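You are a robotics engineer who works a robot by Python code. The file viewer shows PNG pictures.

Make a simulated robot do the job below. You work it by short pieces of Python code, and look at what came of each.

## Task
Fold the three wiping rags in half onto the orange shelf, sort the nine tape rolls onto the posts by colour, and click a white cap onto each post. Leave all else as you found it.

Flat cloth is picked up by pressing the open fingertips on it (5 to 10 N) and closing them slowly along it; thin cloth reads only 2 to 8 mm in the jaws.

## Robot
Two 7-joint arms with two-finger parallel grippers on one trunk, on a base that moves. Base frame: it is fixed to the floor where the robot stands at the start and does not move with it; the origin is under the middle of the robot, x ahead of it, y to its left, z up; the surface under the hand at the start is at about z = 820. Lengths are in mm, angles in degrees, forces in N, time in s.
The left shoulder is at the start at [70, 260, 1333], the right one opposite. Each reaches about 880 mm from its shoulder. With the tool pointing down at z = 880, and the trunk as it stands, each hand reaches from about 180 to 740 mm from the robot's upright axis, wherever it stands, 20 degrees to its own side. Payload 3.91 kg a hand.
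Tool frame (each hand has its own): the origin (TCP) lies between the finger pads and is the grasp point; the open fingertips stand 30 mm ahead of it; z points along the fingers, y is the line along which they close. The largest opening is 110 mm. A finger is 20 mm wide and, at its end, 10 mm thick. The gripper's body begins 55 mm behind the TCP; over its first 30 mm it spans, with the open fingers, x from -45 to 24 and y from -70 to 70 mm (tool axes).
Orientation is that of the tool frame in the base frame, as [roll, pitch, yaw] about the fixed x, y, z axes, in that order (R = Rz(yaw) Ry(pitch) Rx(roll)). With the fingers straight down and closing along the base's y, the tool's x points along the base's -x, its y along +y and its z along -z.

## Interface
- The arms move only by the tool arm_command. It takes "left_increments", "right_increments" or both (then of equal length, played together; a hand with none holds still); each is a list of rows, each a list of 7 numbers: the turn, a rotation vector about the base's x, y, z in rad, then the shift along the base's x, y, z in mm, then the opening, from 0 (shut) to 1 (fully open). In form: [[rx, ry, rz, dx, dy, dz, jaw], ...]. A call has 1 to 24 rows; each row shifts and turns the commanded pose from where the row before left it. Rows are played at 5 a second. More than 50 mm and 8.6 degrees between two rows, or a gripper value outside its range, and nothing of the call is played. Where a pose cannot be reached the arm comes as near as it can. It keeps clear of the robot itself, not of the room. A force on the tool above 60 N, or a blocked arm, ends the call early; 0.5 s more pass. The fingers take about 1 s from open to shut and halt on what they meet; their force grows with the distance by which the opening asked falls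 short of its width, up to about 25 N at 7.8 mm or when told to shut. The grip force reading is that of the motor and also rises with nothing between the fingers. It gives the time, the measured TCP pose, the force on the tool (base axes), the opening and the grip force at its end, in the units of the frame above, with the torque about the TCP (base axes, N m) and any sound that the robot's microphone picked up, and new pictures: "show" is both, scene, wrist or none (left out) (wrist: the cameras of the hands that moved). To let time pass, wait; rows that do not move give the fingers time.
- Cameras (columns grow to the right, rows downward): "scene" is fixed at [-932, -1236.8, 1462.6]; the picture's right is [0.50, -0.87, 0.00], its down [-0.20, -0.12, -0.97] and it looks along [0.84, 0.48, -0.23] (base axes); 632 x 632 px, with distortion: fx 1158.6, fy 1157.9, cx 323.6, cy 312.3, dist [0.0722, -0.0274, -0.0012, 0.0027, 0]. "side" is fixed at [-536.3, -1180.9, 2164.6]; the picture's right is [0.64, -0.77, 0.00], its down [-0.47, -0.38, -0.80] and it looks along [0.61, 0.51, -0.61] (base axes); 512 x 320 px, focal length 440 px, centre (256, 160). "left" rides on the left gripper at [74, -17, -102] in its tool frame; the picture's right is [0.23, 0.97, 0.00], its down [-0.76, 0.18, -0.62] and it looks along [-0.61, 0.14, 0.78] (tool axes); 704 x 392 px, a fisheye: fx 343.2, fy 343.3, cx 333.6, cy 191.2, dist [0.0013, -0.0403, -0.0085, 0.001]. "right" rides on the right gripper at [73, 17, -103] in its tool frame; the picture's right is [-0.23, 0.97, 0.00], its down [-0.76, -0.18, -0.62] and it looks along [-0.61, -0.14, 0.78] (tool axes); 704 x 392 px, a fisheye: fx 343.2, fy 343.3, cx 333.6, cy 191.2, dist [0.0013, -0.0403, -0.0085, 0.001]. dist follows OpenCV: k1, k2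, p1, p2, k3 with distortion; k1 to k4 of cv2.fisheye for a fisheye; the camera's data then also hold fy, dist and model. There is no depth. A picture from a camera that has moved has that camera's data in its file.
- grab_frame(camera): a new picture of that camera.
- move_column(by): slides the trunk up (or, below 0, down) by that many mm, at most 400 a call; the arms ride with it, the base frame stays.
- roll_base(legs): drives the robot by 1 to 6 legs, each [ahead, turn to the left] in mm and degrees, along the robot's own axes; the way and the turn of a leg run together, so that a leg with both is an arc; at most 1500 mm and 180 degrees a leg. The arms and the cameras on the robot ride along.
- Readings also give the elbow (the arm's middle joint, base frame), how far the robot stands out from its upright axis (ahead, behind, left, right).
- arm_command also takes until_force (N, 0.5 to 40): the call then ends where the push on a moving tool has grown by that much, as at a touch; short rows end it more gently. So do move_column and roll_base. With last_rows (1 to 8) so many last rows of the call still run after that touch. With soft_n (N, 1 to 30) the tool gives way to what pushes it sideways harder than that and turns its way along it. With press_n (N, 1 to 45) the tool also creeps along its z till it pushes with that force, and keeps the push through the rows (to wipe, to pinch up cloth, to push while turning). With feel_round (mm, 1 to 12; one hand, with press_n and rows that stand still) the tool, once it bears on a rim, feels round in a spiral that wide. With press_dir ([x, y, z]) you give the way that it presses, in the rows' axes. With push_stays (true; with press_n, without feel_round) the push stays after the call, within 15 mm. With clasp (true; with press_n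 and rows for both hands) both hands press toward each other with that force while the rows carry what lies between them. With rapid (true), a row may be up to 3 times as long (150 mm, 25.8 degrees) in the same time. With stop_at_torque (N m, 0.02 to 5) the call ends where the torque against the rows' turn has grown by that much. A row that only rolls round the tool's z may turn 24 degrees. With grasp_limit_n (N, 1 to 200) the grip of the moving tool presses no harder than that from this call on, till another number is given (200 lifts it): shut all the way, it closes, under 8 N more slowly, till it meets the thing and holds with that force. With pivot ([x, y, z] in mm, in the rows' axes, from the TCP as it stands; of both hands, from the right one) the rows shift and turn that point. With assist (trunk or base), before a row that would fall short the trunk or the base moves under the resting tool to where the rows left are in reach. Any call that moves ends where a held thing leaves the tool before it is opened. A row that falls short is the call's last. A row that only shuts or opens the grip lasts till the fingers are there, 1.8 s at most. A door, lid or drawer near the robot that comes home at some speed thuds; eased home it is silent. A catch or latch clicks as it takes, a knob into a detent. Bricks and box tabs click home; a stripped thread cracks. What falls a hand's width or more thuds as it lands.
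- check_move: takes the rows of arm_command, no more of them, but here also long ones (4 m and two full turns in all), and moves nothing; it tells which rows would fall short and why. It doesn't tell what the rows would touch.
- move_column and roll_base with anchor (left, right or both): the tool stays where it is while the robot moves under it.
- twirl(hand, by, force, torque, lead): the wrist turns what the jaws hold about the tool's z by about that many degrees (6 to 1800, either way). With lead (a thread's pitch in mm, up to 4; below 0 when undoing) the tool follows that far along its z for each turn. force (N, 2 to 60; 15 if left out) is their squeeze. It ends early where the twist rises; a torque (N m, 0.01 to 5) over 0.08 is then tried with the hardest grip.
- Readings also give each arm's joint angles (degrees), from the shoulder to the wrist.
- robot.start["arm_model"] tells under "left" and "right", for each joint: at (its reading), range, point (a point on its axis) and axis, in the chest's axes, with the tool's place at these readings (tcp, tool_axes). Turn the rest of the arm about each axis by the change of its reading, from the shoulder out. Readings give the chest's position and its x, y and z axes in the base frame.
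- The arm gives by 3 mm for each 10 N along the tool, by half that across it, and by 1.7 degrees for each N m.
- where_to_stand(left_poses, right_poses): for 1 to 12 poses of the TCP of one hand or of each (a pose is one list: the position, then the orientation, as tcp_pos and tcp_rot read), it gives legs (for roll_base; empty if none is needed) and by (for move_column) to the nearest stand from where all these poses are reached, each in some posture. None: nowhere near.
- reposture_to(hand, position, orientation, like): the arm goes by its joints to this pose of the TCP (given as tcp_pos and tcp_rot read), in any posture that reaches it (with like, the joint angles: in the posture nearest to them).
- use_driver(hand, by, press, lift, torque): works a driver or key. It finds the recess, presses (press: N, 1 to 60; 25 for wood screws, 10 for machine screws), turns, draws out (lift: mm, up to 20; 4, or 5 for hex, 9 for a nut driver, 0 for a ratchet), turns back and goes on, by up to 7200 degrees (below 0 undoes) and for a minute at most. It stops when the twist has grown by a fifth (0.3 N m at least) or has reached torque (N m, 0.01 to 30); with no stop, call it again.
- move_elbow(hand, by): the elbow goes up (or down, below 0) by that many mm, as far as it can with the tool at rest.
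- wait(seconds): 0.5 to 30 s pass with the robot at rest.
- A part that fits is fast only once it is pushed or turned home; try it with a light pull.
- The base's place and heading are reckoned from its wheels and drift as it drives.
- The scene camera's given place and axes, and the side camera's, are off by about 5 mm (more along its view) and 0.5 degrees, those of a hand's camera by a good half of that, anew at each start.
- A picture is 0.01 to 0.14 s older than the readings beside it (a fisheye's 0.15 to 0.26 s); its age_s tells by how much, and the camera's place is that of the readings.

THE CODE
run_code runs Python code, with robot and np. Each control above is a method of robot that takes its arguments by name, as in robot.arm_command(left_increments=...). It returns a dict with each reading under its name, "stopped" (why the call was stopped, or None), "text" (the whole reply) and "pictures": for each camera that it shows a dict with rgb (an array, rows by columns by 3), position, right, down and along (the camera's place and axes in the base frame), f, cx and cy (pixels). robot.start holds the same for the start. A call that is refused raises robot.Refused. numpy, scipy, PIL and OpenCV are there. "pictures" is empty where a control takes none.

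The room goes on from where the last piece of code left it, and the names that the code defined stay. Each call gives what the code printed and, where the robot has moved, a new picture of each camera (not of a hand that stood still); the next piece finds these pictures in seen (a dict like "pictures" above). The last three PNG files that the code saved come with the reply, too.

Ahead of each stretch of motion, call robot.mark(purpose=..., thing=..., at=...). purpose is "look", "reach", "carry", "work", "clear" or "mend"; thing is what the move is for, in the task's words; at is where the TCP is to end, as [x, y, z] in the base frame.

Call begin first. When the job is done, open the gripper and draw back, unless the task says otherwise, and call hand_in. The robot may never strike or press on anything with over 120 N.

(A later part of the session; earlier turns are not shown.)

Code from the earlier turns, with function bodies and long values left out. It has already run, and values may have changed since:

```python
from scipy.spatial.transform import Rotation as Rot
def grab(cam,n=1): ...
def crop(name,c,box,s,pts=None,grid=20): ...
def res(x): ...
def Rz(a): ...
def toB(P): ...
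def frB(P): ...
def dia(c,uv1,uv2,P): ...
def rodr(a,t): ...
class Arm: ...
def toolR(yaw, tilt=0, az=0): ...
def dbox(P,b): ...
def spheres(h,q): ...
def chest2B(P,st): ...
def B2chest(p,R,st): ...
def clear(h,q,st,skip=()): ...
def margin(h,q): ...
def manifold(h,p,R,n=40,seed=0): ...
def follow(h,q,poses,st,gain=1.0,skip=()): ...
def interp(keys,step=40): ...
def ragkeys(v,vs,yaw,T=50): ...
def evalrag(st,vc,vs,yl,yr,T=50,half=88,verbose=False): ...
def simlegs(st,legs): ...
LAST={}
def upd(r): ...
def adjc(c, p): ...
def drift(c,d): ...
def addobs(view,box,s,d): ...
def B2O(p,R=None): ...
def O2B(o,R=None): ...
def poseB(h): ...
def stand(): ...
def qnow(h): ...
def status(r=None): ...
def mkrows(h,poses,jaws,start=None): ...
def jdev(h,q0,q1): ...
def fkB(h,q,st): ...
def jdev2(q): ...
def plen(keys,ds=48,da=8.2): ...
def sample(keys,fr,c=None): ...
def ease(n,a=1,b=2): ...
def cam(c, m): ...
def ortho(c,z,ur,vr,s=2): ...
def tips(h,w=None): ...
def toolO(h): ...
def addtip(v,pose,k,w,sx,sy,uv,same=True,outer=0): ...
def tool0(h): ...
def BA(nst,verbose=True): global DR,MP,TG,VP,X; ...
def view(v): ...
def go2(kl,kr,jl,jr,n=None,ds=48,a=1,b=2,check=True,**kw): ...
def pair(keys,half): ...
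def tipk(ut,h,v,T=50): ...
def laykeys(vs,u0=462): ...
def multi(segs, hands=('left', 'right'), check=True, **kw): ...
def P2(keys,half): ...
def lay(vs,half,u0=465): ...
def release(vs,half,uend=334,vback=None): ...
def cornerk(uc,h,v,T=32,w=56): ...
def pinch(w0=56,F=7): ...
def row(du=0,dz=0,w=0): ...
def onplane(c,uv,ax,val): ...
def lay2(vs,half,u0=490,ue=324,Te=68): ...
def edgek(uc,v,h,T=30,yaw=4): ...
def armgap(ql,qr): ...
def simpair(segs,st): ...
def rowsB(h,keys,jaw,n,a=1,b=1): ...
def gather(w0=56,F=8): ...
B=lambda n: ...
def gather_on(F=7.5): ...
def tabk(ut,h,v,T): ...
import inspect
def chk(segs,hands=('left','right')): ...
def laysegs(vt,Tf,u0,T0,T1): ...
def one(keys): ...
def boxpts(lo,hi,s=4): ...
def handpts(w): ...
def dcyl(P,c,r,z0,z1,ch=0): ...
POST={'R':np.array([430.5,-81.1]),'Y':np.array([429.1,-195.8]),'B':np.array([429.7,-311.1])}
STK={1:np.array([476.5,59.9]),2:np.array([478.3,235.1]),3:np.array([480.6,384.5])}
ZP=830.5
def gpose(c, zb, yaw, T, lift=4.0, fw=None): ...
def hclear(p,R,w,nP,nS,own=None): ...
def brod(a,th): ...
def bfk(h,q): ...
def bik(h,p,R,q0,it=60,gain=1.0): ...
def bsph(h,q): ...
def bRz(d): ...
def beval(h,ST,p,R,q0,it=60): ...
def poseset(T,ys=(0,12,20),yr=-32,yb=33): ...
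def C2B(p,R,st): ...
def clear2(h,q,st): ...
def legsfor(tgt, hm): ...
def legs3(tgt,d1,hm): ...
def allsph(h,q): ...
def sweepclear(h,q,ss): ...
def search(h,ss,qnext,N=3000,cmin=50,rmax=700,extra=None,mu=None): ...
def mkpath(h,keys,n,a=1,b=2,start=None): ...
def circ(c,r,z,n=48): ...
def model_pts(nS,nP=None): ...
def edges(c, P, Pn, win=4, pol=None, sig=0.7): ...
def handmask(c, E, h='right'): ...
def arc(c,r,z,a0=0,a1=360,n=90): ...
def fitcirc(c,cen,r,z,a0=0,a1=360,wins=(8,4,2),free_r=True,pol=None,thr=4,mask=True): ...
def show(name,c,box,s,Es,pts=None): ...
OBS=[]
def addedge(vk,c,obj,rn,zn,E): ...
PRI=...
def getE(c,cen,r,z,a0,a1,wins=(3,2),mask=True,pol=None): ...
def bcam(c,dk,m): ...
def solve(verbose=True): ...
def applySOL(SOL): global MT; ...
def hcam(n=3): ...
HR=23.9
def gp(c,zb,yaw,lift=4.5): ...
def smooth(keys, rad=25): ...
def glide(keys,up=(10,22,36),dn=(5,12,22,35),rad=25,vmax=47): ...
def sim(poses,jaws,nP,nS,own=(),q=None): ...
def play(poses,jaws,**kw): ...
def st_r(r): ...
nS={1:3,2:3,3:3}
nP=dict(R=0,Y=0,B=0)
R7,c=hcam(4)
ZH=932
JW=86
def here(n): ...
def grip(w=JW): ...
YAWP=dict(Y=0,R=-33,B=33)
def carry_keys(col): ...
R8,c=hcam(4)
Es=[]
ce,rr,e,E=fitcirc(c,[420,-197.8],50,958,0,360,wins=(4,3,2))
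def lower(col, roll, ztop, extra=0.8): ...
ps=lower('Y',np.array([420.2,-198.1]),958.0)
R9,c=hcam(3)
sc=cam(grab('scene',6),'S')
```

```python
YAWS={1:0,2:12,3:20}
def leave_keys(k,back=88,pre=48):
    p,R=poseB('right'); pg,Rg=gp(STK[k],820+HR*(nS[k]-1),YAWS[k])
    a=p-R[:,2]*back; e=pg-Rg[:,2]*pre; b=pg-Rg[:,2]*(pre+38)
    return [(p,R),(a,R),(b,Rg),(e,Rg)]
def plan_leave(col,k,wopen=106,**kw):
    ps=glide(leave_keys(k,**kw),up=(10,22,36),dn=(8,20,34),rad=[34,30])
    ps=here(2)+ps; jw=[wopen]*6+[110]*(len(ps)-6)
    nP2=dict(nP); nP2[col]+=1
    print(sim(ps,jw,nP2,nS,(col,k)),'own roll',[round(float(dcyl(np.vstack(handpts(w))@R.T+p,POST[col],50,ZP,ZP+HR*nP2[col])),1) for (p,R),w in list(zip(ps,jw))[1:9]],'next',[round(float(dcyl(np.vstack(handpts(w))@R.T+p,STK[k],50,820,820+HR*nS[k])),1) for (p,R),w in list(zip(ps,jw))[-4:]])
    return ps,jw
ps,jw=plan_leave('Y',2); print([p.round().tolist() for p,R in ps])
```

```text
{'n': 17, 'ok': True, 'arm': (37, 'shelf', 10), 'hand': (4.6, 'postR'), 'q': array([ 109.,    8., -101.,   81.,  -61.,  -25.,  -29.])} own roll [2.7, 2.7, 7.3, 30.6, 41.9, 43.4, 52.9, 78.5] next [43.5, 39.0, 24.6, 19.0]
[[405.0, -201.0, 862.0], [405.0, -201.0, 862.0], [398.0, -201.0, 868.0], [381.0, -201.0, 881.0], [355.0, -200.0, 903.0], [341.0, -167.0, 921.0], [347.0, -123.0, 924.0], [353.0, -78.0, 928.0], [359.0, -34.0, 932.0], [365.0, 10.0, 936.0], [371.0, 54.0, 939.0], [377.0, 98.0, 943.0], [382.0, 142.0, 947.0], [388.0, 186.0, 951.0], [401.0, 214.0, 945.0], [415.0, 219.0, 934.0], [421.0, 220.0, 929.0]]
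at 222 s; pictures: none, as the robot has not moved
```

```python
def leave_keys(k,back=108,pre=48):
    p,R=poseB('right'); pg,Rg=gp(STK[k],820+HR*(nS[k]-1),YAWS[k])
    a=p-R[:,2]*back; e=pg-Rg[:,2]*pre; b=pg-Rg[:,2]*(pre+38)
    return [(p,R),(a,R),(b,Rg),(e,Rg)]
ps,jw=plan_leave('Y',2)
def markreach(col,k): robot.mark(purpose='reach',thing={'Y':'yellow','R':'red','B':'blue'}[col]+' tape roll',at=[float(x) for x in B2O(gp(STK[k],820+HR*(nS[k]-1),YAWS[k])[0])])
def look_stack(k,name='a.png'):
    raw,c=hcam(3); z=820+HR*nS[k]; ce,rr,e,E=fitcirc(c,STK[k],50,z,0,360,wins=(7,4,2)); print('stack',k,STK[k].round(1).tolist(),'->',ce.round(1).tolist(),round(rr,2),round(e,2),len(E))
    show(name,c,(0,0,704,280),1.8,[E],tips('right')); return ce,rr,e,E,raw
def run_leave(col,k,ncol,ps,jw):
    p,R=poseB('right')
    robot.mark(purpose='clear',thing={'Y':'yellow','R':'red','B':'blue'}[col]+' tape roll',at=[float(x) for x in B2O(ps[4][0])])
    r=robot.arm_command(right_increments=[[0,0,0,0,0,0,jw[0]/110]]); upd(r); st_r(r); nP[col]+=1
    assert LAST['right_width']>103
    markreach(ncol,k); return play(ps[2:],jw[2:])
if min(hclear(p,R,w,dict(R=0,Y=0,B=0),{1:2,2:0,3:3})[0] for (p,R),w in zip(ps,jw))>8:
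    r=run_leave('Y',2,'B',ps,jw); ce,rr,e,E,raw=look_stack(2)
```

```text
{'n': 17, 'ok': True, 'arm': (37, 'shelf', 10), 'hand': (10.0, 'postB'), 'q': array([ 110.,    8., -102.,   81.,  -61.,  -25.,  -28.])} own roll [2.7, 2.7, 7.9, 33.4, 59.6, 56.0, 60.9, 80.1] next [44.9, 39.6, 24.8, 19.0]
t 222.4 None {'right_mean force': [0.65, -0.29, 0.89]} [ 404.7 -201.1  861. ] lean 51.1 w 106.4 g 0.1 F [0.2, -0.2, -0.2] M [0.04, -0.04, 0.08] q [114, 58, -122, 97, -37, -21, -55] (130, 'shelf', 10) chest 1005
t 225.8 None {} [421.3 220.  929.2] lean 50.9 w 110.0 g 0.1 F [0.0, -0.6, -0.1] M [0.08, -0.05, 0.12] q [115, 6, -113, 82, -54, -20, -22] (50, 'shelf', 10) chest 1006
stack 2 [473.3, 231.1] -> [476.0, 231.2] 48.81 0.11 87
at 226 s; pictures: scene, right, side, a.png
```

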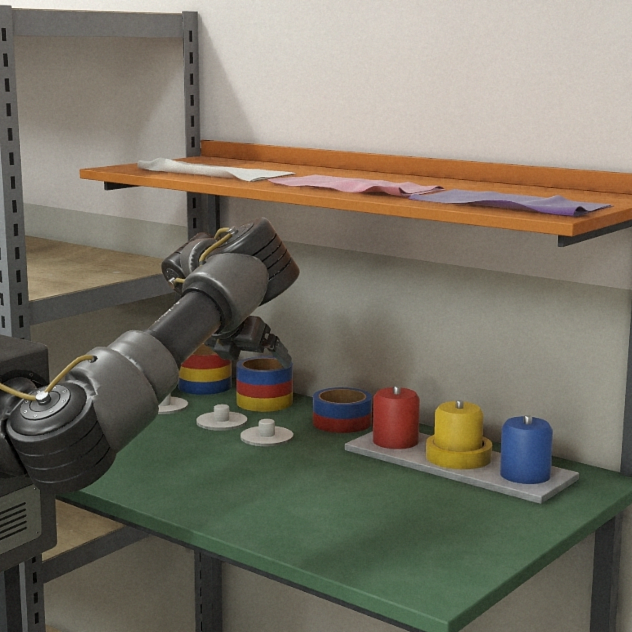

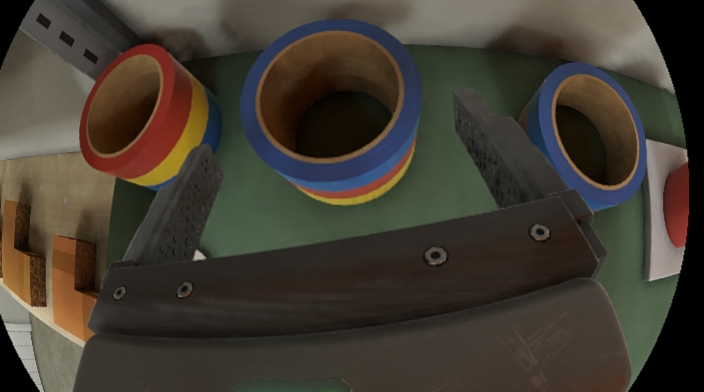

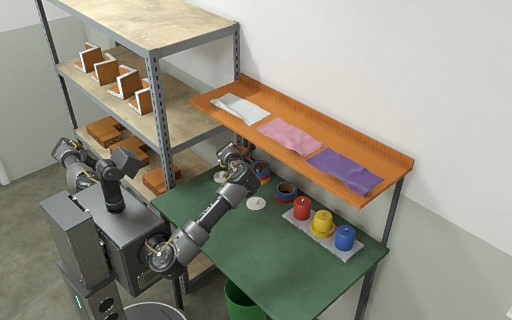

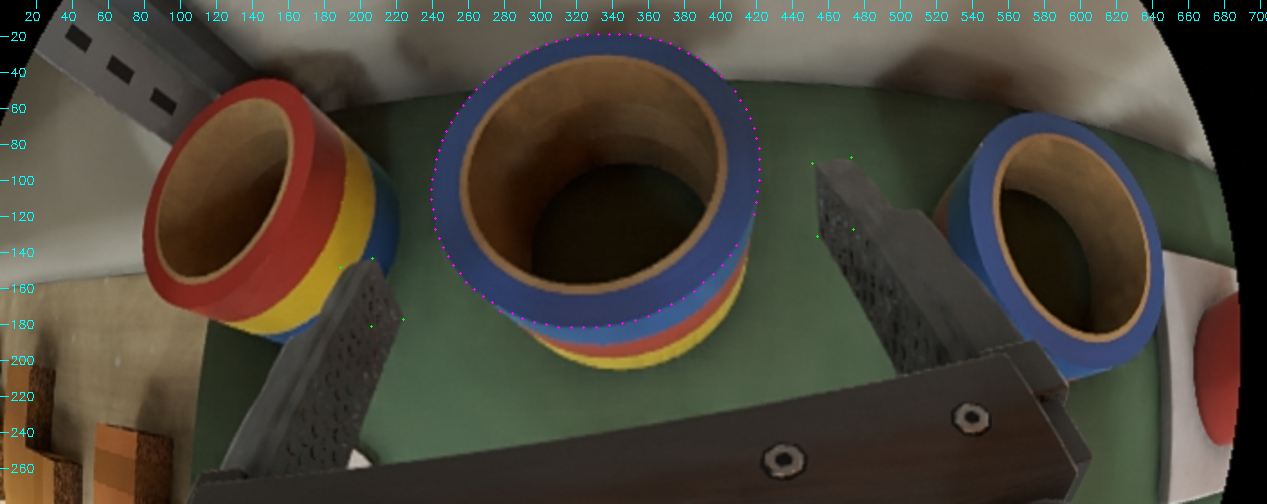

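```python
c=adjc(raw,MT)
for nm,cen,r_,z,a0,a1 in(('in',ce,38,891.7,100,260),('core',ce,40.5,891.7,0,360),('st3 out',STK[3],50,891.7,-30,200),('st3 in',STK[3],38,891.7,170,330),('st1 out',STK[1],50,867.8,-200,20),('st1 in',STK[1],38,867.8,40,200),('l2',ce,50,867.8,130,230),('l1',ce,50,843.9,130,230),('l0',ce,50,820,130,230)):
    o=fitcirc(c,cen,r_,z,a0,a1,wins=(2.5,1.5,1.5),thr=3); print(nm,o[0].round(1).tolist(),round(o[1],2),round(o[2],2),len(o[3]))
crop('a.png',c,(220,5,440,215),5)
```

```text
in [476.0, 231.2] 36.95 0.06 90
core [476.0, 231.2] 39.56 0.07 90
st3 out [482.0, 378.6] 48.87 0.18 89
st3 in [483.1, 382.5] 40.38 0.25 76
st1 out [468.3, 62.9] 53.92 0.41 49
st1 in [471.9, 59.4] 36.94 0.08 67
l2 [477.9, 231.7] 50.48 0.17 88
l1 [484.2, 223.4] 60.55 0.23 53
l0 [478.2, 231.9] 50.55 0.13 87
at 226 s; pictures: a.png
```

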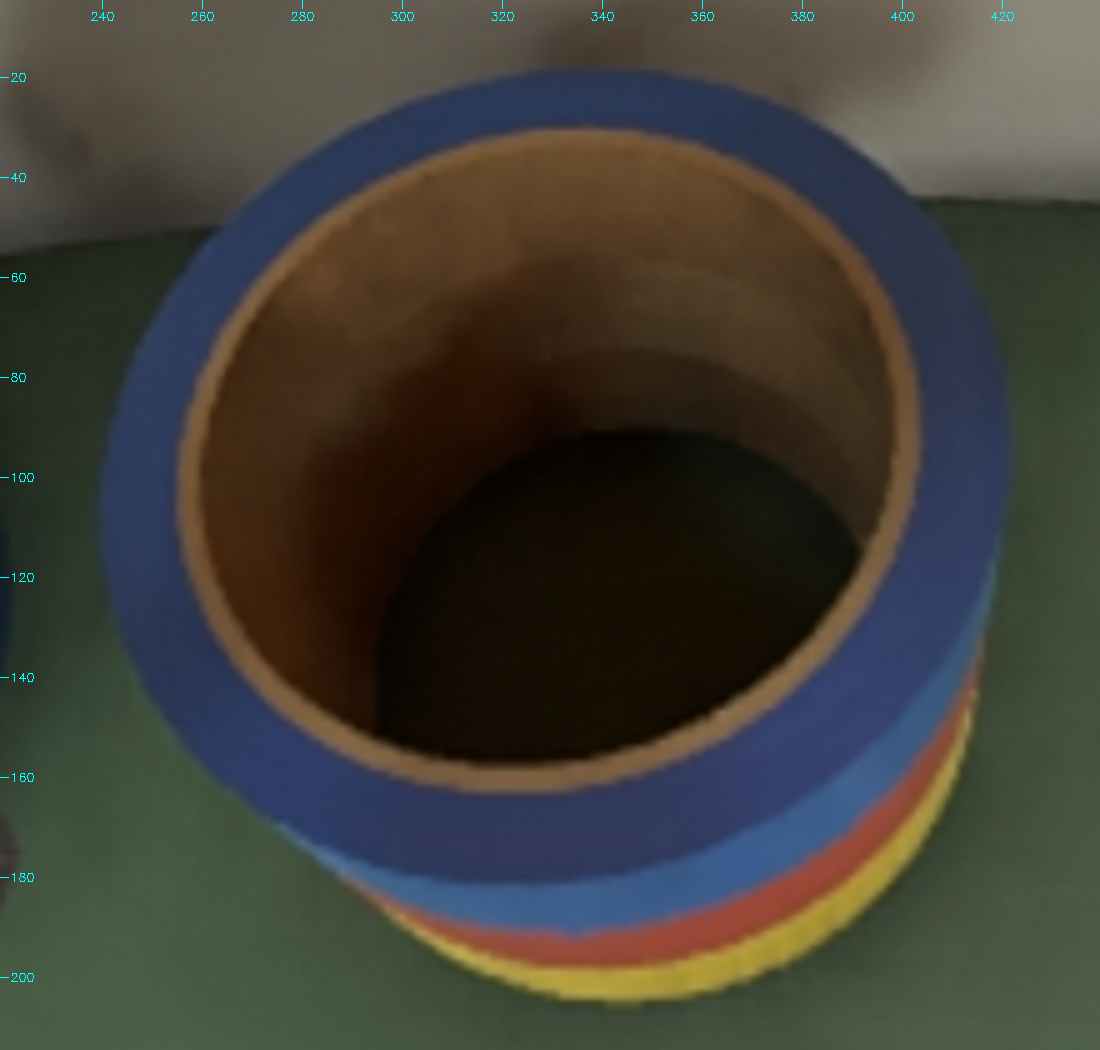

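```python
for i in range(3):
    r=robot.grab_frame(camera='right'); pic=r['pictures']['right']; print({k:v for k,v in r.items() if k not in('pictures','text')},{k:v for k,v in pic.items() if k not in('rgb','dist','right','down','along')})
    c=adjc(cam(pic,'R'),MT); o=fitcirc(c,ce,50,891.7,0,360,wins=(5,3,2)); print(o[0].round(2).tolist(),round(o[1],2),round(o[2],2))
print(raw['position'],c['position'],poseB('right')[0])
c9=adjc(R9,MT)
for nm,cen,r_,z in(('top',POST['Y'],31,911.5),('pin',POST['Y'],4.6,923)):
    o=fitcirc(c9,cen,r_,z,0,360,wins=(10,5,3,2),mask=False,thr=1.5); print(nm,o[0].round(2).tolist(),round(o[1],2),round(o[2],2),len(o[3]))
```

```text
{'stopped': None, 'taken': ''} {'position': array([ 640.4, -177.9, 1050.7]), 'f': 343.2, 'cx': 333.6, 'cy': 191.2, 'fy': 343.3, 'model': 'fisheye', 'age_s': 0.246}
[475.99, 231.19] 48.83 0.11
{'stopped': None, 'taken': ''} {'position': array([ 640.4, -177.9, 1050.7]), 'f': 343.2, 'cx': 333.6, 'cy': 191.2, 'fy': 343.3, 'model': 'fisheye', 'age_s': 0.246}
[475.98, 231.21] 48.82 0.1
{'stopped': None, 'taken': ''} {'position': array([ 640.4, -177.9, 1050.7]), 'f': 343.2, 'cx': 333.6, 'cy': 191.2, 'fy': 343.3, 'model': 'fisheye', 'age_s': 0.246}
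[475.99, 231.18] 48.82 0.11
[ 391.5  194.8 1048.6] [ 392.3  196.2 1047.1] [421.3 220.  929.2]
top [419.51, -200.08] 29.6 0.06 63
pin [418.62, -200.42] 4.22 0.05 85
at 226 s; pictures: none, as the robot has not moved
```

```python
r=robot.wait(seconds=0.5); upd(r); st_r(r)
raw2,c=hcam(2); o=fitcirc(c,ce,50,891.7,0,360,wins=(5,3,2)); print(o[0].round(2).tolist(),round(o[1],2),round(o[2],2),raw2['position'])
```

```text
t 226.3 None {'right_mean force': [0.06, -0.42, 0.01]} [421.4 220.3 929. ] lean 51.0 w 110.0 g 0.0 F [0.1, -0.3, 0.1] M [0.05, -0.03, 0.1] q [115, 6, -113, 82, -54, -20, -22] (51, 'shelf', 10) chest 1006
[472.96, 231.86] 49.61 0.1 [ 391.4  195.  1048.4]
at 226 s; pictures: scene, side
```

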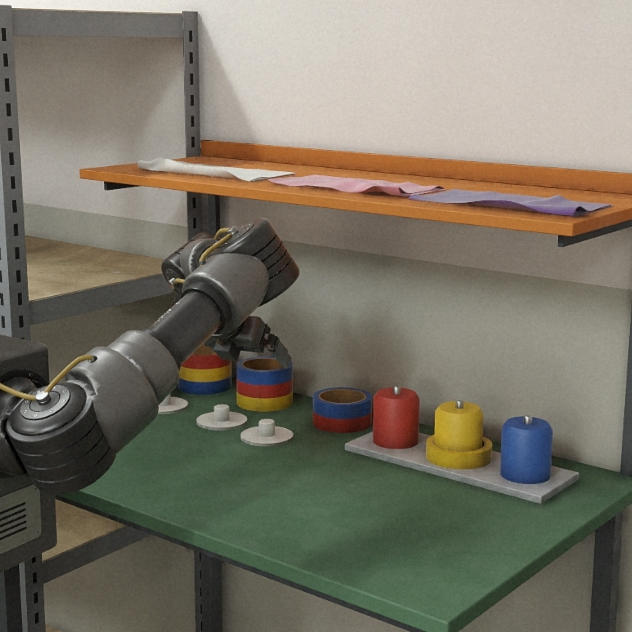

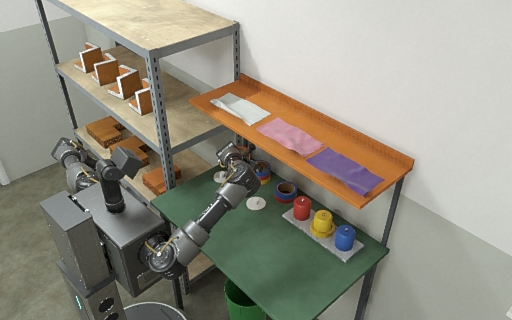

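```python
STALE={'R6':(0.92,-0.38,-0.06),'R7':(0.78,0,-0.63),'R8':(-0.15,-0.99,0),'R9':(0,0,-1.)}
addedge('R10',raw2,'s2','ro','z3',o[3][::2])
addedge('R10',raw2,'s2','ri','z3',fitcirc(c,o[0],37.6,891.7,100,260,wins=(2,1.5))[3][::2])
addedge('R10',raw2,'s3','ro','z3',fitcirc(c,STK[3],50,891.7,-30,200,wins=(3,2,1.5))[3][::2])
addedge('R10',raw2,'s1','ri','z2',fitcirc(c,STK[1],37.6,867.8,40,200,wins=(3,2,1.5))[3][::2])
addedge('R9',R9,'Y','rp','zp',fitcirc(c9,[419.5,-200.1],29.6,911.5,0,360,wins=(3,2),mask=False,thr=1.5)[3][::2])
OBS=[o_ for o_ in OBS if not(o_[0]=='R8' and o_[1] in 'YB')]
c8=adjc(R8,MT)
PRI.update(rpin=(4.5,0.5),zpin=(923,1.5))
addedge('R8',R8,'Y','rpin','zpin',fitcirc(c8,[422.1,-201.2],4.8,923,0,360,wins=(1.5,1.5),mask=False)[3][::2])
addedge('R8',R8,'B','rpin','zpin',fitcirc(c8,[419.8,-316.3],4.7,923,0,360,wins=(1.5,1.5),mask=False)[3][::2])
addedge('R9',R9,'Y','rpin','zpin',fitcirc(c9,[418.6,-200.4],4.2,923,0,360,wins=(2,1.5),mask=False)[3][::2])
for v in STALE: PRI['lag'+v]=(2.5,2)
src=inspect.getsource(solve).replace("cs.update({v:bcam(HV[v],dk,m+vp[v]) for v in hv})","cs.update({v:bcam(dict(HV[v],position=HV[v]['position']-np.array(STALE[v])*pp['lag'+v]) if v in STALE else HV[v],dk,m+vp[v]) for v in hv})")
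exec(src); SOL=solve(); applySOL(SOL)
```

```text
dk [6.18, 2.93, 0.76] mount [-1.07, -0.59, 1.84] [-0.17, 0.17, 0.2]
{'R6': ([0.2, -0.2, 0.4], [-0.11, 0.13, -0.04]), 'R7': ([0.1, 0.0, 0.5], [-0.0, 0.04, -0.01]), 'R8': ([0.0, 0.4, 0.4], [-0.08, -0.05, -0.02]), 'R10': ([0.5, -0.1, -0.6], [0.08, 0.05, 0.0]), 'R9': ([-0.8, 0.2, -0.1], [-0.01, -0.03, -0.02])}
{'s1': [474.7, 59.1], 's2': [476.8, 234.5], 's3': [480.6, 384.7], 'R': [430.2, -81.4], 'Y': [430.7, -195.7], 'B': [430.2, -310.5], 'c1': [339.8, 111.5], 'c2': [351.0, 221.5], 'c3': [348.4, 359.4]}
{'ro': 49.95, 'ri': 37.75, 'rc': 40.3, 'rp': 31.14, 'z3': 891.47, 'z2': 867.63, 'z1': 844.0, 'z0': 819.65, 'zp': 911.51, 'rcap': 43.0, 'zcap': 824.0, 'rk': 13.0, 'zk': 847.0, 'tg': 0.49, 'tx': 9.95, 'tz': 30.44, 'rpin': 4.59, 'zpin': 922.54, 'lagR6': -0.39, 'lagR7': -0.35, 'lagR8': 2.8, 'lagR9': 3.48}
[0.2, 0.13, 0.15, 0.18, 0.29, 0.12, 0.17, 0.19, 0.18, 0.23, 0.19, 0.22, 0.25, 0.17, 0.2, 0.16, 0.16, 0.2, 0.16, 0.16, 0.13, 0.23, 0.5, 0.28, 0.37] [[-0.3, -0.5], [-0.1, -0.5], [-0.2, 0.6], [0.4, 0.2]]
{1: [469.3, 55.9], 2: [473.6, 231.3], 3: [479.5, 381.5], 'R': [423.0, -84.0], 'Y': [421.9, -198.3], 'B': [419.9, -313.1]} {1: [335.1, 110.1], 2: [347.7, 219.9], 3: [346.9, 357.9]}
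at 226 s; pictures: none, as the robot has not moved
```

```python
NAME={'Y':'yellow','R':'red','B':'blue'}
def take(k,cen=None):
    cen=STK[k] if cen is None else cen
    pg,Rg=gp(cen,820+HR*(nS[k]-1),YAWS[k]); p,R=poseB('right')
    ps=glide([(p,R),(pg-Rg[:,2]*30,Rg),(pg,Rg)],up=(12,20),dn=(6,13,18),rad=10)
    ps+=[ps[-1]]*3; jw=[110]*(len(ps)-2)+[JW]*2
    r=play(ps,jw); assert not r['stopped'] and 93<LAST['right_width']<98 and LAST['right_grip_force']>15
    nS[k]-=1
    global GR; p,R=poseB('right'); GR=R.T@(np.r_[cen,820+HR*(nS[k]+1)]-p)   # roll's top centre in the tool frame
def carry(col,k):
    ps=glide(carry_keys(col),up=(8,18,30),dn=(5,14,28,40),rad=[8,30])
    o=sim(ps,[100]*len(ps),nP,nS,(k,)); print(o); assert o['ok'] and o['arm'][0]>5 and o['hand'][0]>6
    robot.mark(purpose='carry',thing=NAME[col]+' tape roll',at=[float(x) for x in B2O(gp(POST[col],ZP+HR*nP[col],YAWP[col])[0])])
    r=play(ps,[JW]*len(ps)); assert not r['stopped']
def settle(): r=robot.wait(seconds=0.5); upd(r); return r
def look_post(col,name='a.png'):
    settle(); raw,c=hcam(3); p,R=poseB('right'); top=p+R@GR
    a=fitcirc(c,top[:2],50,top[2],0,360,wins=(5,3,2)); b=fitcirc(c,POST[col],4.6,922.5,0,360,wins=(5,2.5,1.5),thr=3,free_r=False); d=fitcirc(c,b[0],31.1,911.5,0,360,wins=(1.5,1.2),thr=1.5,free_r=False)
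    print('roll expected',top.round(1).tolist(),'seen',a[0].round(1).tolist(),round(a[1],2),round(a[2],2),'| post model',POST[col].round(1).tolist(),'pin',b[0].round(1).tolist(),round(b[2],2),'top',d[0].round(1).tolist(),round(d[2],2),len(d[3]))
    show(name,c,(190,20,480,260),4,[a[3],b[3],d[3]]); return top,a,b,d,raw
take(2); carry('B',2); LP=look_post('B')
```

```text
t 228.4 None {'right_mean force': [0.13, -0.26, 0.13]} [457.9 227.8 899.5] lean 50.7 w 95.8 g 24.0 F [0.0, -0.2, 0.2] M [0.06, 0.0, 0.08] q [110, 3, -115, 72, -49, -18, -29] (79, 'shelf', 5) chest 1006
{'n': 17, 'ok': True, 'arm': (15, 'shelf', 10), 'hand': (16.9, 'postR'), 'q': array([ 112.,   59., -102.,   52.,  -57.,   32., -114.])}
t 232.2 None {} [ 405.5 -323.   962.4] lean 51.2 w 95.5 g 24.1 F [0.0, -0.4, -0.5] M [0.05, -0.01, 0.07] q [123, 59, -127, 59, -38, 39, -99] (45, 'shelf', 10) chest 1006
roll expected [419.3, -313.7, 954.5] seen [419.4, -314.1] 49.68 0.06 | post model [419.9, -313.1] pin [419.8, -313.7] 0.1 top [420.0, -313.8] 0.17 81
at 233 s; pictures: scene, right, side, a.png
```

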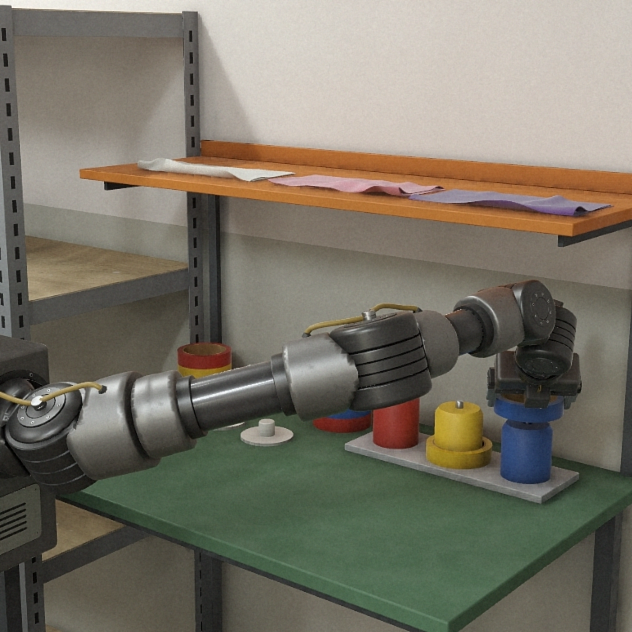

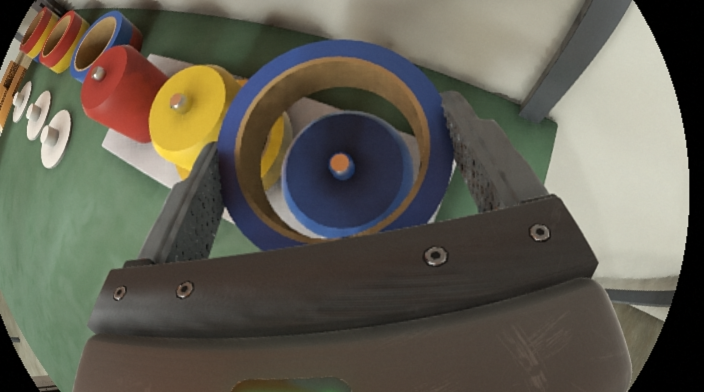

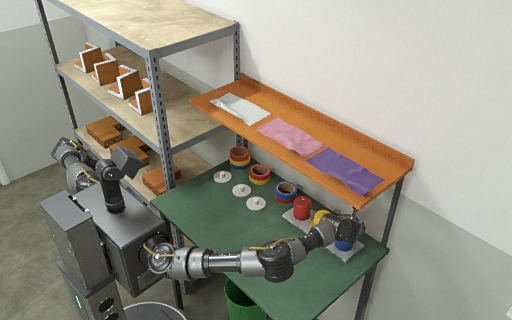

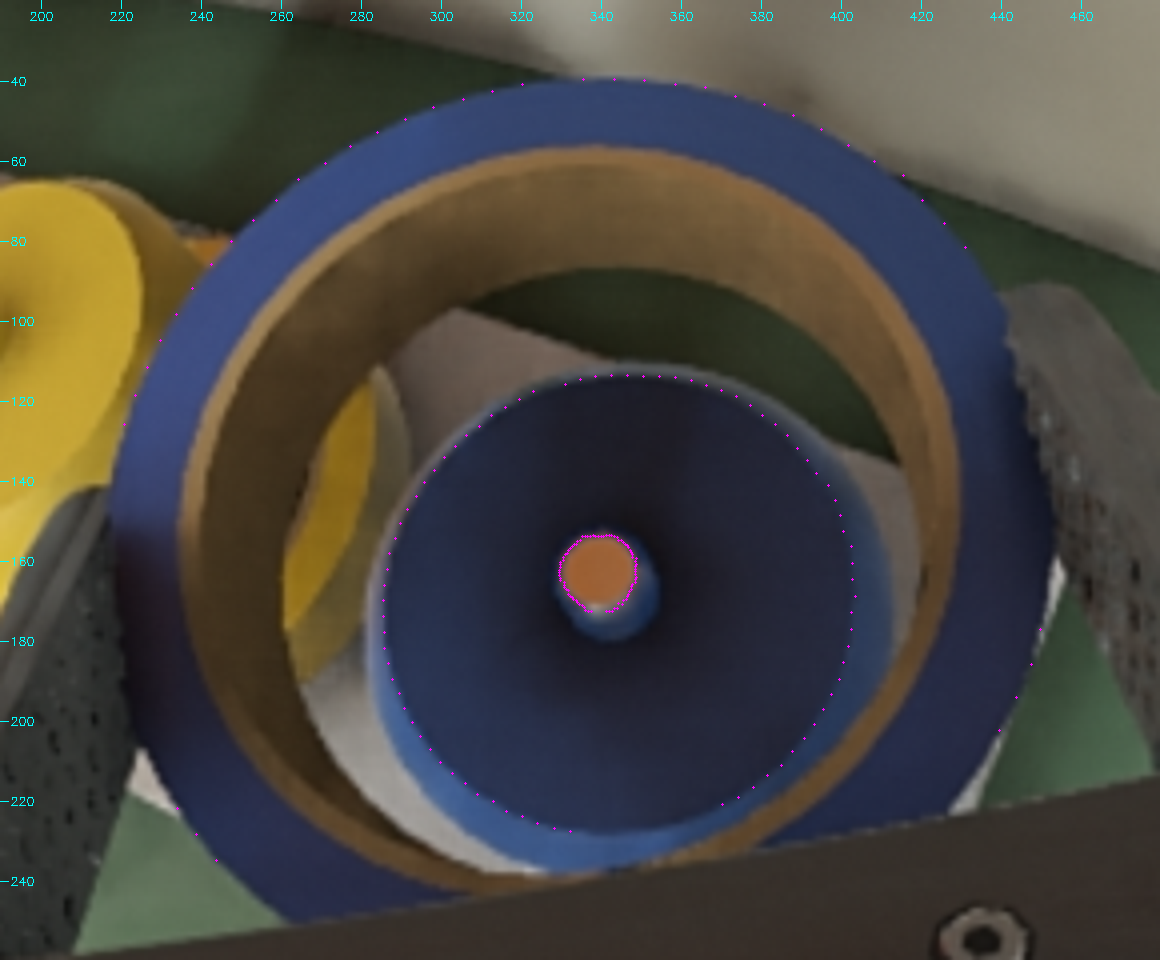

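```python
def put(col,roll,ztop):
    ps=lower(col,roll,ztop,1.2); o=sim(ps,[100]*len(ps),nP,nS,(col,)); print(o); assert o['hand'][0]>5
    r=play(ps,[JW]*len(ps)); print('elbow',O2B(LAST['right_elbow'])); assert not r['stopped'] and np.linalg.norm(LAST['right_ft_force'])<9
POST['B']=np.array([419.9,-313.7])
put('B',np.array([419.6,-314.0]),LP[0][2])
ps,jw=plan_leave('B',3); print([p.round().tolist() for p,R in ps])
```

```text
{'n': 9, 'ok': True, 'arm': (47, 'shelf', 10), 'hand': (11.3, 'rollY'), 'q': array([ 100.,   64., -102.,   60.,  -42.,   30., -109.])}
t 234.8 None {} [ 406.2 -321.6  863.9] lean 51.2 w 95.5 g 24.8 F [0.3, -0.6, 0.0] M [0.05, -0.01, 0.1] q [110, 63, -123, 63, -28, 34, -98] (129, 'brR', 10) chest 1006
elbow [  -9.8 -357.5 1056. ]
{'n': 24, 'ok': True, 'arm': (32, 'shelf', 10), 'hand': (-2.1, 'postB'), 'q': array([104., -11., -95.,  53., -57., -22., -46.])} own roll [2.1, 2.2, 6.9, 31.7, 56.5, 52.1, 53.5, 55.5] next [47.3, 39.2, 24.6, 19.0]
[[406.0, -322.0, 864.0], [406.0, -322.0, 864.0], [400.0, -326.0, 870.0], [386.0, -335.0, 883.0], [364.0, -349.0, 905.0], [339.0, -345.0, 931.0], [342.0, -300.0, 934.0], [346.0, -256.0, 935.0], [350.0, -211.0, 936.0], [354.0, -166.0, 938.0], [358.0, -121.0, 939.0], [362.0, -77.0, 940.0], [366.0, -32.0, 942.0], [370.0, 13.0, 943.0], [374.0, 58.0, 944.0], [378.0, 102.0, 946.0], [383.0, 147.0, 947.0], [387.0, 192.0, 948.0], [391.0, 237.0, 950.0], [395.0, 281.0, 951.0], [399.0, 326.0, 952.0], [410.0, 355.0, 946.0], [424.0, 361.0, 934.0], [429.0, 363.0, 929.0]]
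at 235 s; pictures: scene, right, side
```

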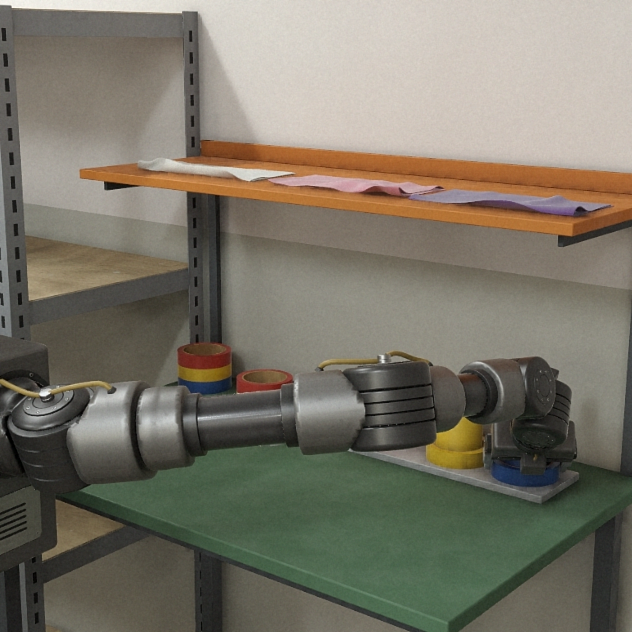

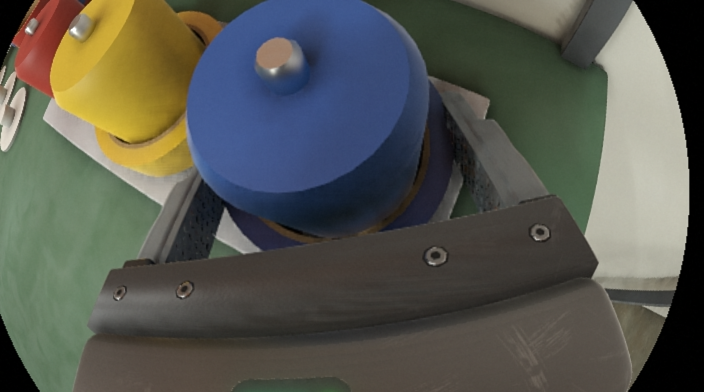

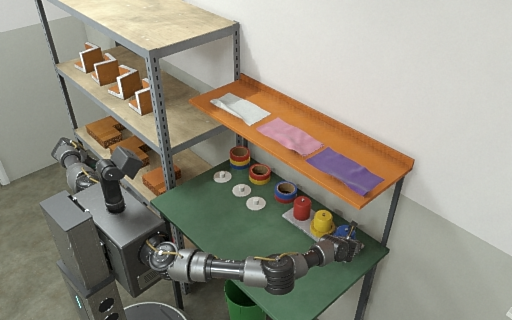

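```python
def leave_keys(k,back=62,pre=48):
    p,R=poseB('right'); pg,Rg=gp(STK[k],820+HR*(nS[k]-1),YAWS[k]); f=R[:,2]*[1,1,0]; f/=np.linalg.norm(f)
    a=p-f*back; a[2]=966; e=pg-Rg[:,2]*pre; b=pg-Rg[:,2]*(pre+30); b[2]=max(b[2],940)
    v=a+(b-a)*np.clip((POST['R'][1]+70-a[1])/(b[1]-a[1]),0.3,0.8); v[2]=962; v[0]=min(v[0],362)
    Rv=Rot.from_rotvec(Rot.from_matrix(Rg@R.T).as_rotvec()*0.8).as_matrix()@R
    return [(p,R),(a,R),(v,Rv),(b,Rg),(e,Rg)]
def fine(ps,jw,step=10):
    out=[];ws=[]; prev=poseB('right')
    for q,w in zip(ps,jw):
        seg=interp([prev,q],step)[1:]; out+=seg; ws+=[w]*len(seg); prev=q
    return out,ws
def plan_leave(col,k,wopen=106,**kw):
    ps=glide(leave_keys(k,**kw),up=(12,24,38),dn=(8,20,34),rad=[34,60,30])
    ps=here(2)+ps; jw=[wopen]*6+[110]*(len(ps)-6)
    nP2=dict(nP); nP2[col]+=1; o=sim(ps,jw,nP2,nS,(col,k)); F_,W_=fine(ps,jw)
    nP3=dict(nP2); nP3[col]=0
    hc=min(hclear(p,R,w,nP3,nS) for (p,R),w in zip(F_,W_)); own=min(dcyl(np.vstack(handpts(w))@R.T+p,POST[col],50,ZP,ZP+HR*nP2[col]) for (p,R),w in zip(F_[:25],W_))
    print(o,'fine',hc,'own roll',round(own,1)); return ps,jw,(o['ok'] and o['arm'][0]>5 and hc[0]>6.5 and own>1.5 and len(ps)<=26)
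ps,jw,ok=plan_leave('B',3); print([p.round().tolist() for p,R in ps])
if ok:
    r=run_leave('B',3,'R',ps,jw); settle(); ce,rr,e,E,raw=look_stack(3)
```

```text
{'n': 23, 'ok': True, 'arm': (32, 'shelf', 10), 'hand': (8.9, 'rollY'), 'q': array([104., -11., -96.,  53., -57., -21., -45.])} fine (np.float64(8.9), 'rollY') own roll 2.1
[[406.0, -322.0, 864.0], [406.0, -322.0, 864.0], [401.0, -325.0, 874.0], [391.0, -332.0, 895.0], [374.0, -343.0, 927.0], [356.0, -336.0, 964.0], [356.0, -289.0, 965.0], [357.0, -242.0, 965.0], [358.0, -195.0, 964.0], [359.0, -148.0, 964.0], [360.0, -101.0, 963.0], [361.0, -54.0, 962.0], [364.0, -7.0, 961.0], [369.0, 39.0, 960.0], [374.0, 86.0, 958.0], [380.0, 132.0, 956.0], [386.0, 179.0, 955.0], [391.0, 226.0, 953.0], [397.0, 272.0, 951.0], [403.0, 319.0, 949.0], [410.0, 351.0, 945.0], [423.0, 361.0, 934.0], [429.0, 363.0, 929.0]]
t 235.4 None {'right_mean force': [0.02, -0.4, 0.11]} [ 406.3 -321.6  863.8] lean 51.2 w 105.6 g 0.0 F [0.0, -0.4, 0.0] M [0.07, -0.04, 0.09] q [110, 63, -123, 63, -28, 34, -98] (129, 'brR', 10) chest 1006
t 240.1 None {} [429.  363.  928.7] lean 51.2 w 109.5 g 0.2 F [0.1, -0.6, -0.1] M [0.08, -0.05, 0.12] q [111, -13, -111, 56, -50, -12, -34] (47, 'rackmid', 14) chest 1006
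stack 3 [479.5, 381.5] -> [479.0, 382.9] 49.77 0.11 88
at 241 s; pictures: scene, right, side, a.png
```

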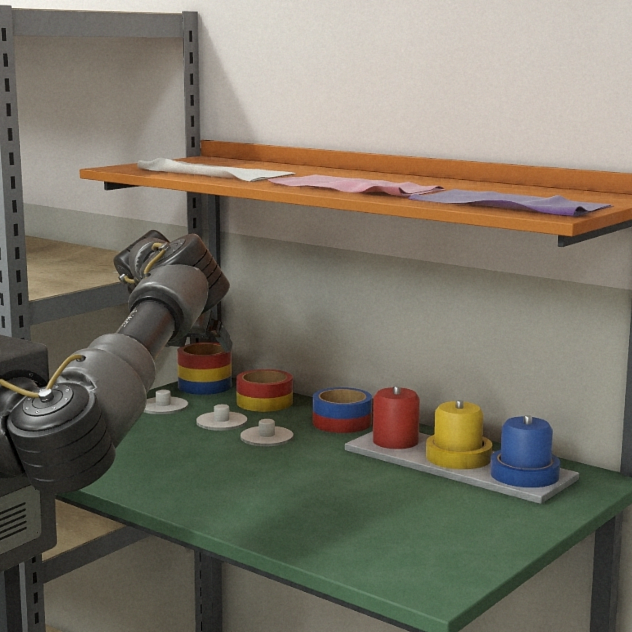

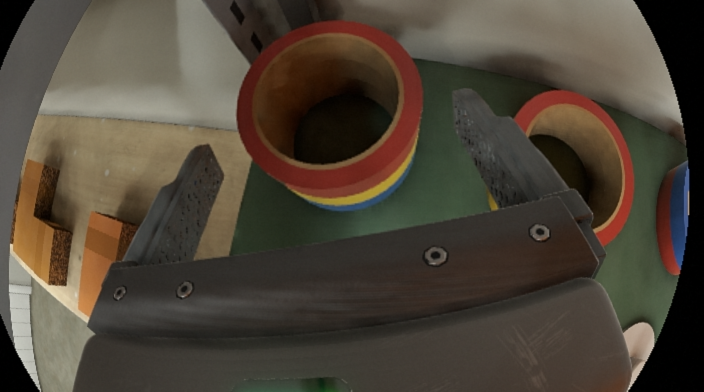

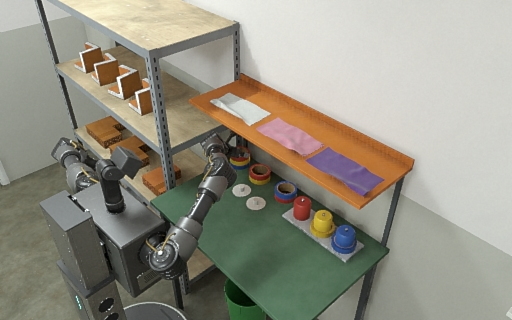

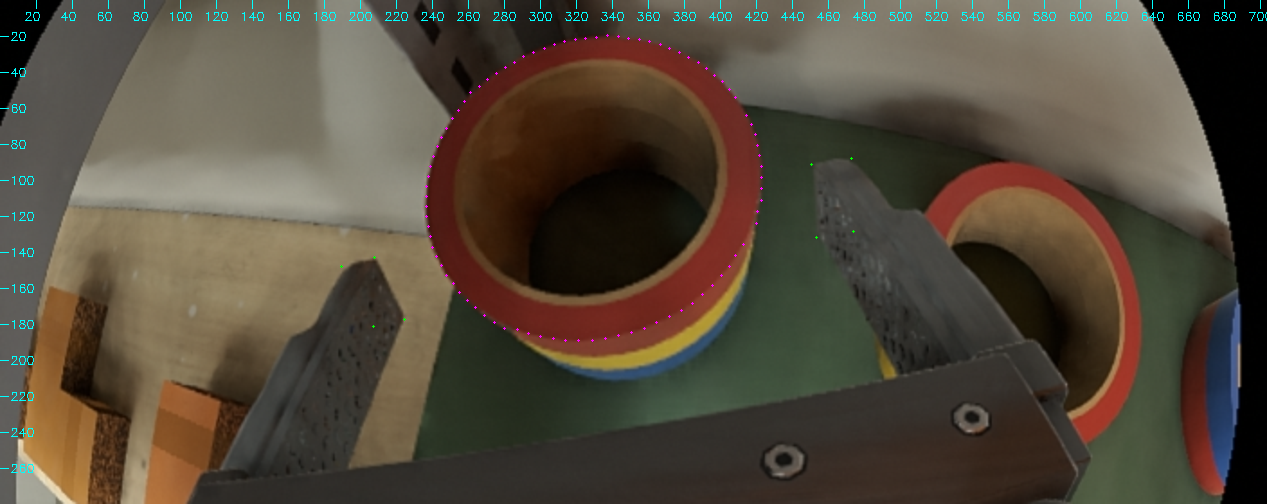

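```python
STK[3]=np.array([479.2,382.7]); ZH=931
take(3); carry('R',3); LP=look_post('R')
```

```text
t 242.7 None {'right_mean force': [0.41, -0.5, 0.32]} [464.1 377.1 899.7] lean 51.0 w 97.2 g 24.3 F [0.4, -0.5, 0.7] M [0.02, -0.03, 0.1] q [105, -20, -115, 38, -46, -5, -41] (49, 'rackmid', 14) chest 1006
{'n': 15, 'ok': True, 'arm': (10, 'shelf', 10), 'hand': (17.2, 'postR'), 'q': array([ 123.,   22., -122.,   88.,  -79.,  -19.,    7.])}
t 246.0 None {} [409.5 -75.  962.2] lean 50.9 w 97.2 g 24.8 F [0.3, -0.1, -1.3] M [-0.02, -0.04, 0.04] q [126, 20, -128, 89, -74, -16, 9] (16, 'shelf', 10) chest 1006
roll expected [423.1, -83.6, 953.7] seen [423.2, -83.7] 49.74 0.07 | post model [423.0, -84.0] pin [422.5, -84.5] 0.15 top [422.6, -84.3] 0.23 79
at 247 s; pictures: scene, right, side, a.png
```

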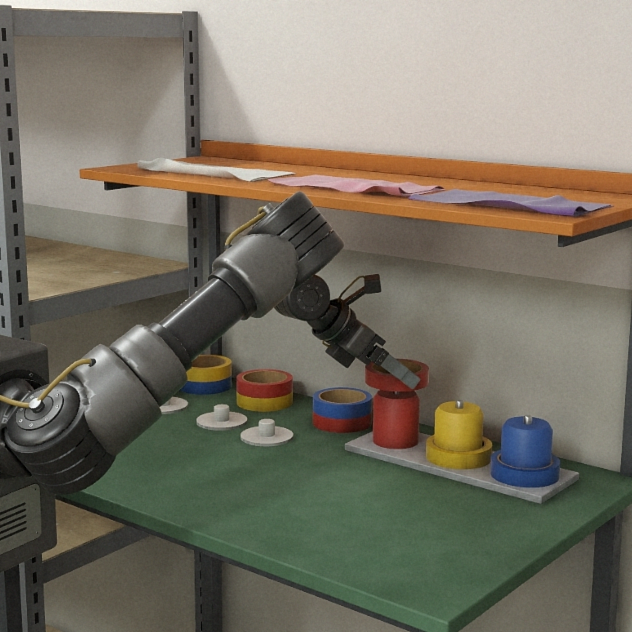

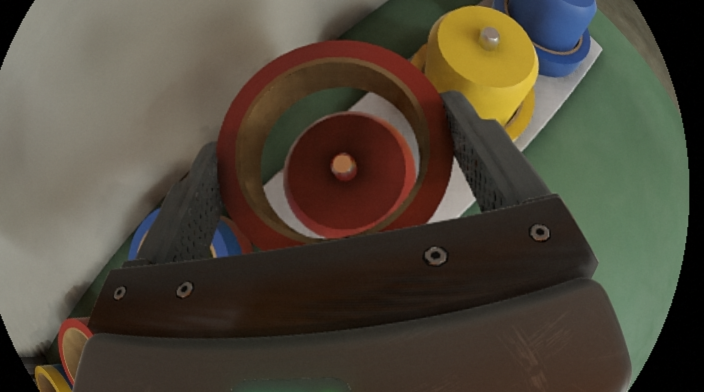

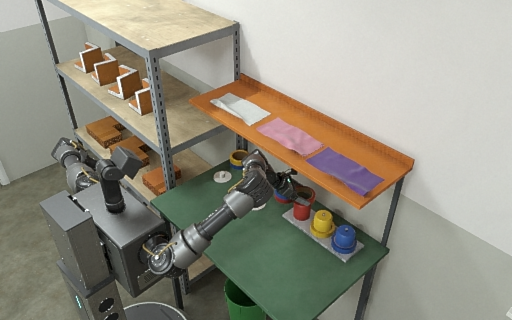

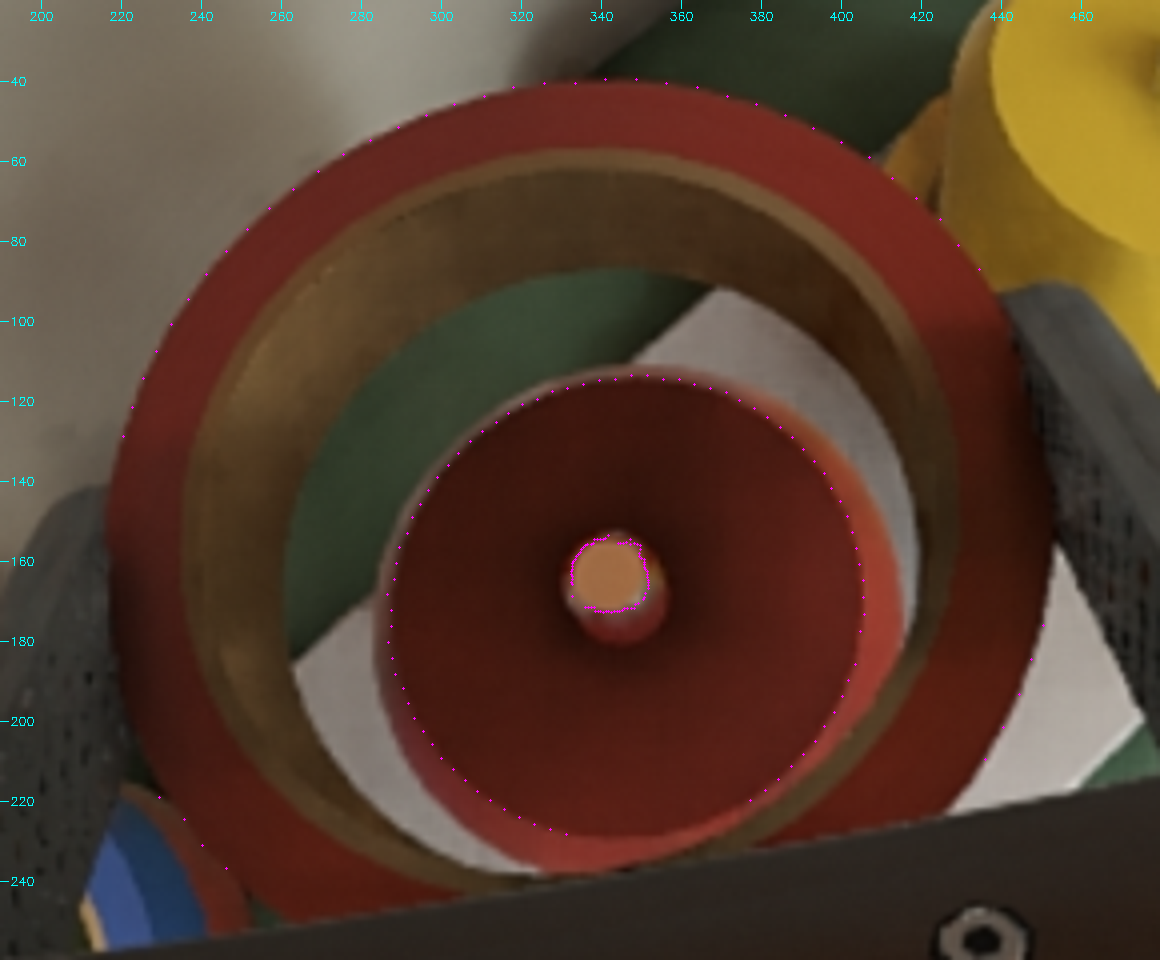

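```python
POST['R']=np.array([422.6,-84.3]); YAWS[3]=26
put('R',np.array([423.3,-83.7]),LP[0][2])
_lk=leave_keys
def leave_keys(k,col=None,pre=48):
    p,R=poseB('right')
    if abs(p[1]-POST['R'][1])>40: return _lk(k,pre=pre)
    pg,Rg=gp(STK[k],820+HR*(nS[k]-1),YAWS[k]); f=R[:,2]*[1,1,0]; f/=np.linalg.norm(f)
    a=p-f*88; a[2]=max(p[2]+40,932); e=pg-Rg[:,2]*pre; b=pg-Rg[:,2]*(pre+30); b[2]=max(b[2],922)
    return [(p,R),(a,R),((a+b)/2+[-6,0,0],Rot.from_rotvec(Rot.from_matrix(Rg@R.T).as_rotvec()*0.5).as_matrix()@R),(b,Rg),(e,Rg)]
ps,jw,ok=plan_leave('R',3); print([p.round().tolist() for p,R in ps])
if ok:
    r=run_leave('R',3,'Y',ps,jw); settle(); ce,rr,e,E,raw=look_stack(3)
```

```text
{'n': 9, 'ok': True, 'arm': (20, 'shelf', 10), 'hand': (9.0, 'rollY'), 'q': array([ 113.,   23., -124.,   91.,  -76.,  -29.,   13.])}
t 248.8 None {} [408.8 -76.  863.9] lean 50.9 w 97.2 g 25.5 F [0.8, -0.9, 0.4] M [-0.08, 0.03, 0.08] q [117, 20, -131, 92, -70, -25, 15] (84, 'shelf', 5) chest 1006
elbow [ 124.6 -134.1 1153. ]
{'n': 17, 'ok': True, 'arm': (57, 'table', 16), 'hand': (6.9, 'rollY'), 'q': array([ 105.,   -8., -104.,   59.,  -48.,  -15.,  -45.])} fine (np.float64(6.9), 'rollY') own roll 2.6
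[[409.0, -76.0, 864.0], [409.0, -76.0, 864.0], [401.0, -71.0, 871.0], [387.0, -62.0, 884.0], [363.0, -47.0, 906.0], [341.0, -20.0, 928.0], [343.0, 22.0, 931.0], [350.0, 65.0, 930.0], [358.0, 108.0, 929.0], [365.0, 150.0, 928.0], [374.0, 193.0, 927.0], [384.0, 235.0, 927.0], [393.0, 277.0, 926.0], [403.0, 319.0, 925.0], [414.0, 348.0, 920.0], [426.0, 357.0, 910.0], [431.0, 359.0, 905.0]]
t 249.3 None {'right_mean force': [0.84, -0.3, 0.39]} [408.2 -76.4 863.6] lean 50.9 w 106.1 g 0.1 F [0.6, 0.0, -0.2] M [-0.02, 0.01, 0.04] q [117, 20, -131, 92, -70, -25, 15] (83, 'shelf', 5) chest 1006
t 252.7 None {} [431.6 360.4 905.1] lean 51.0 w 110.0 g 0.0 F [0.0, -0.3, 0.0] M [0.06, -0.04, 0.08] q [111, -11, -119, 61, -40, -8, -33] (67, 'rackmid', 14) chest 1006
stack 3 [479.2, 382.7] -> [478.9, 383.0] 49.82 0.1 84
at 253 s; pictures: scene, right, side, a.png
```

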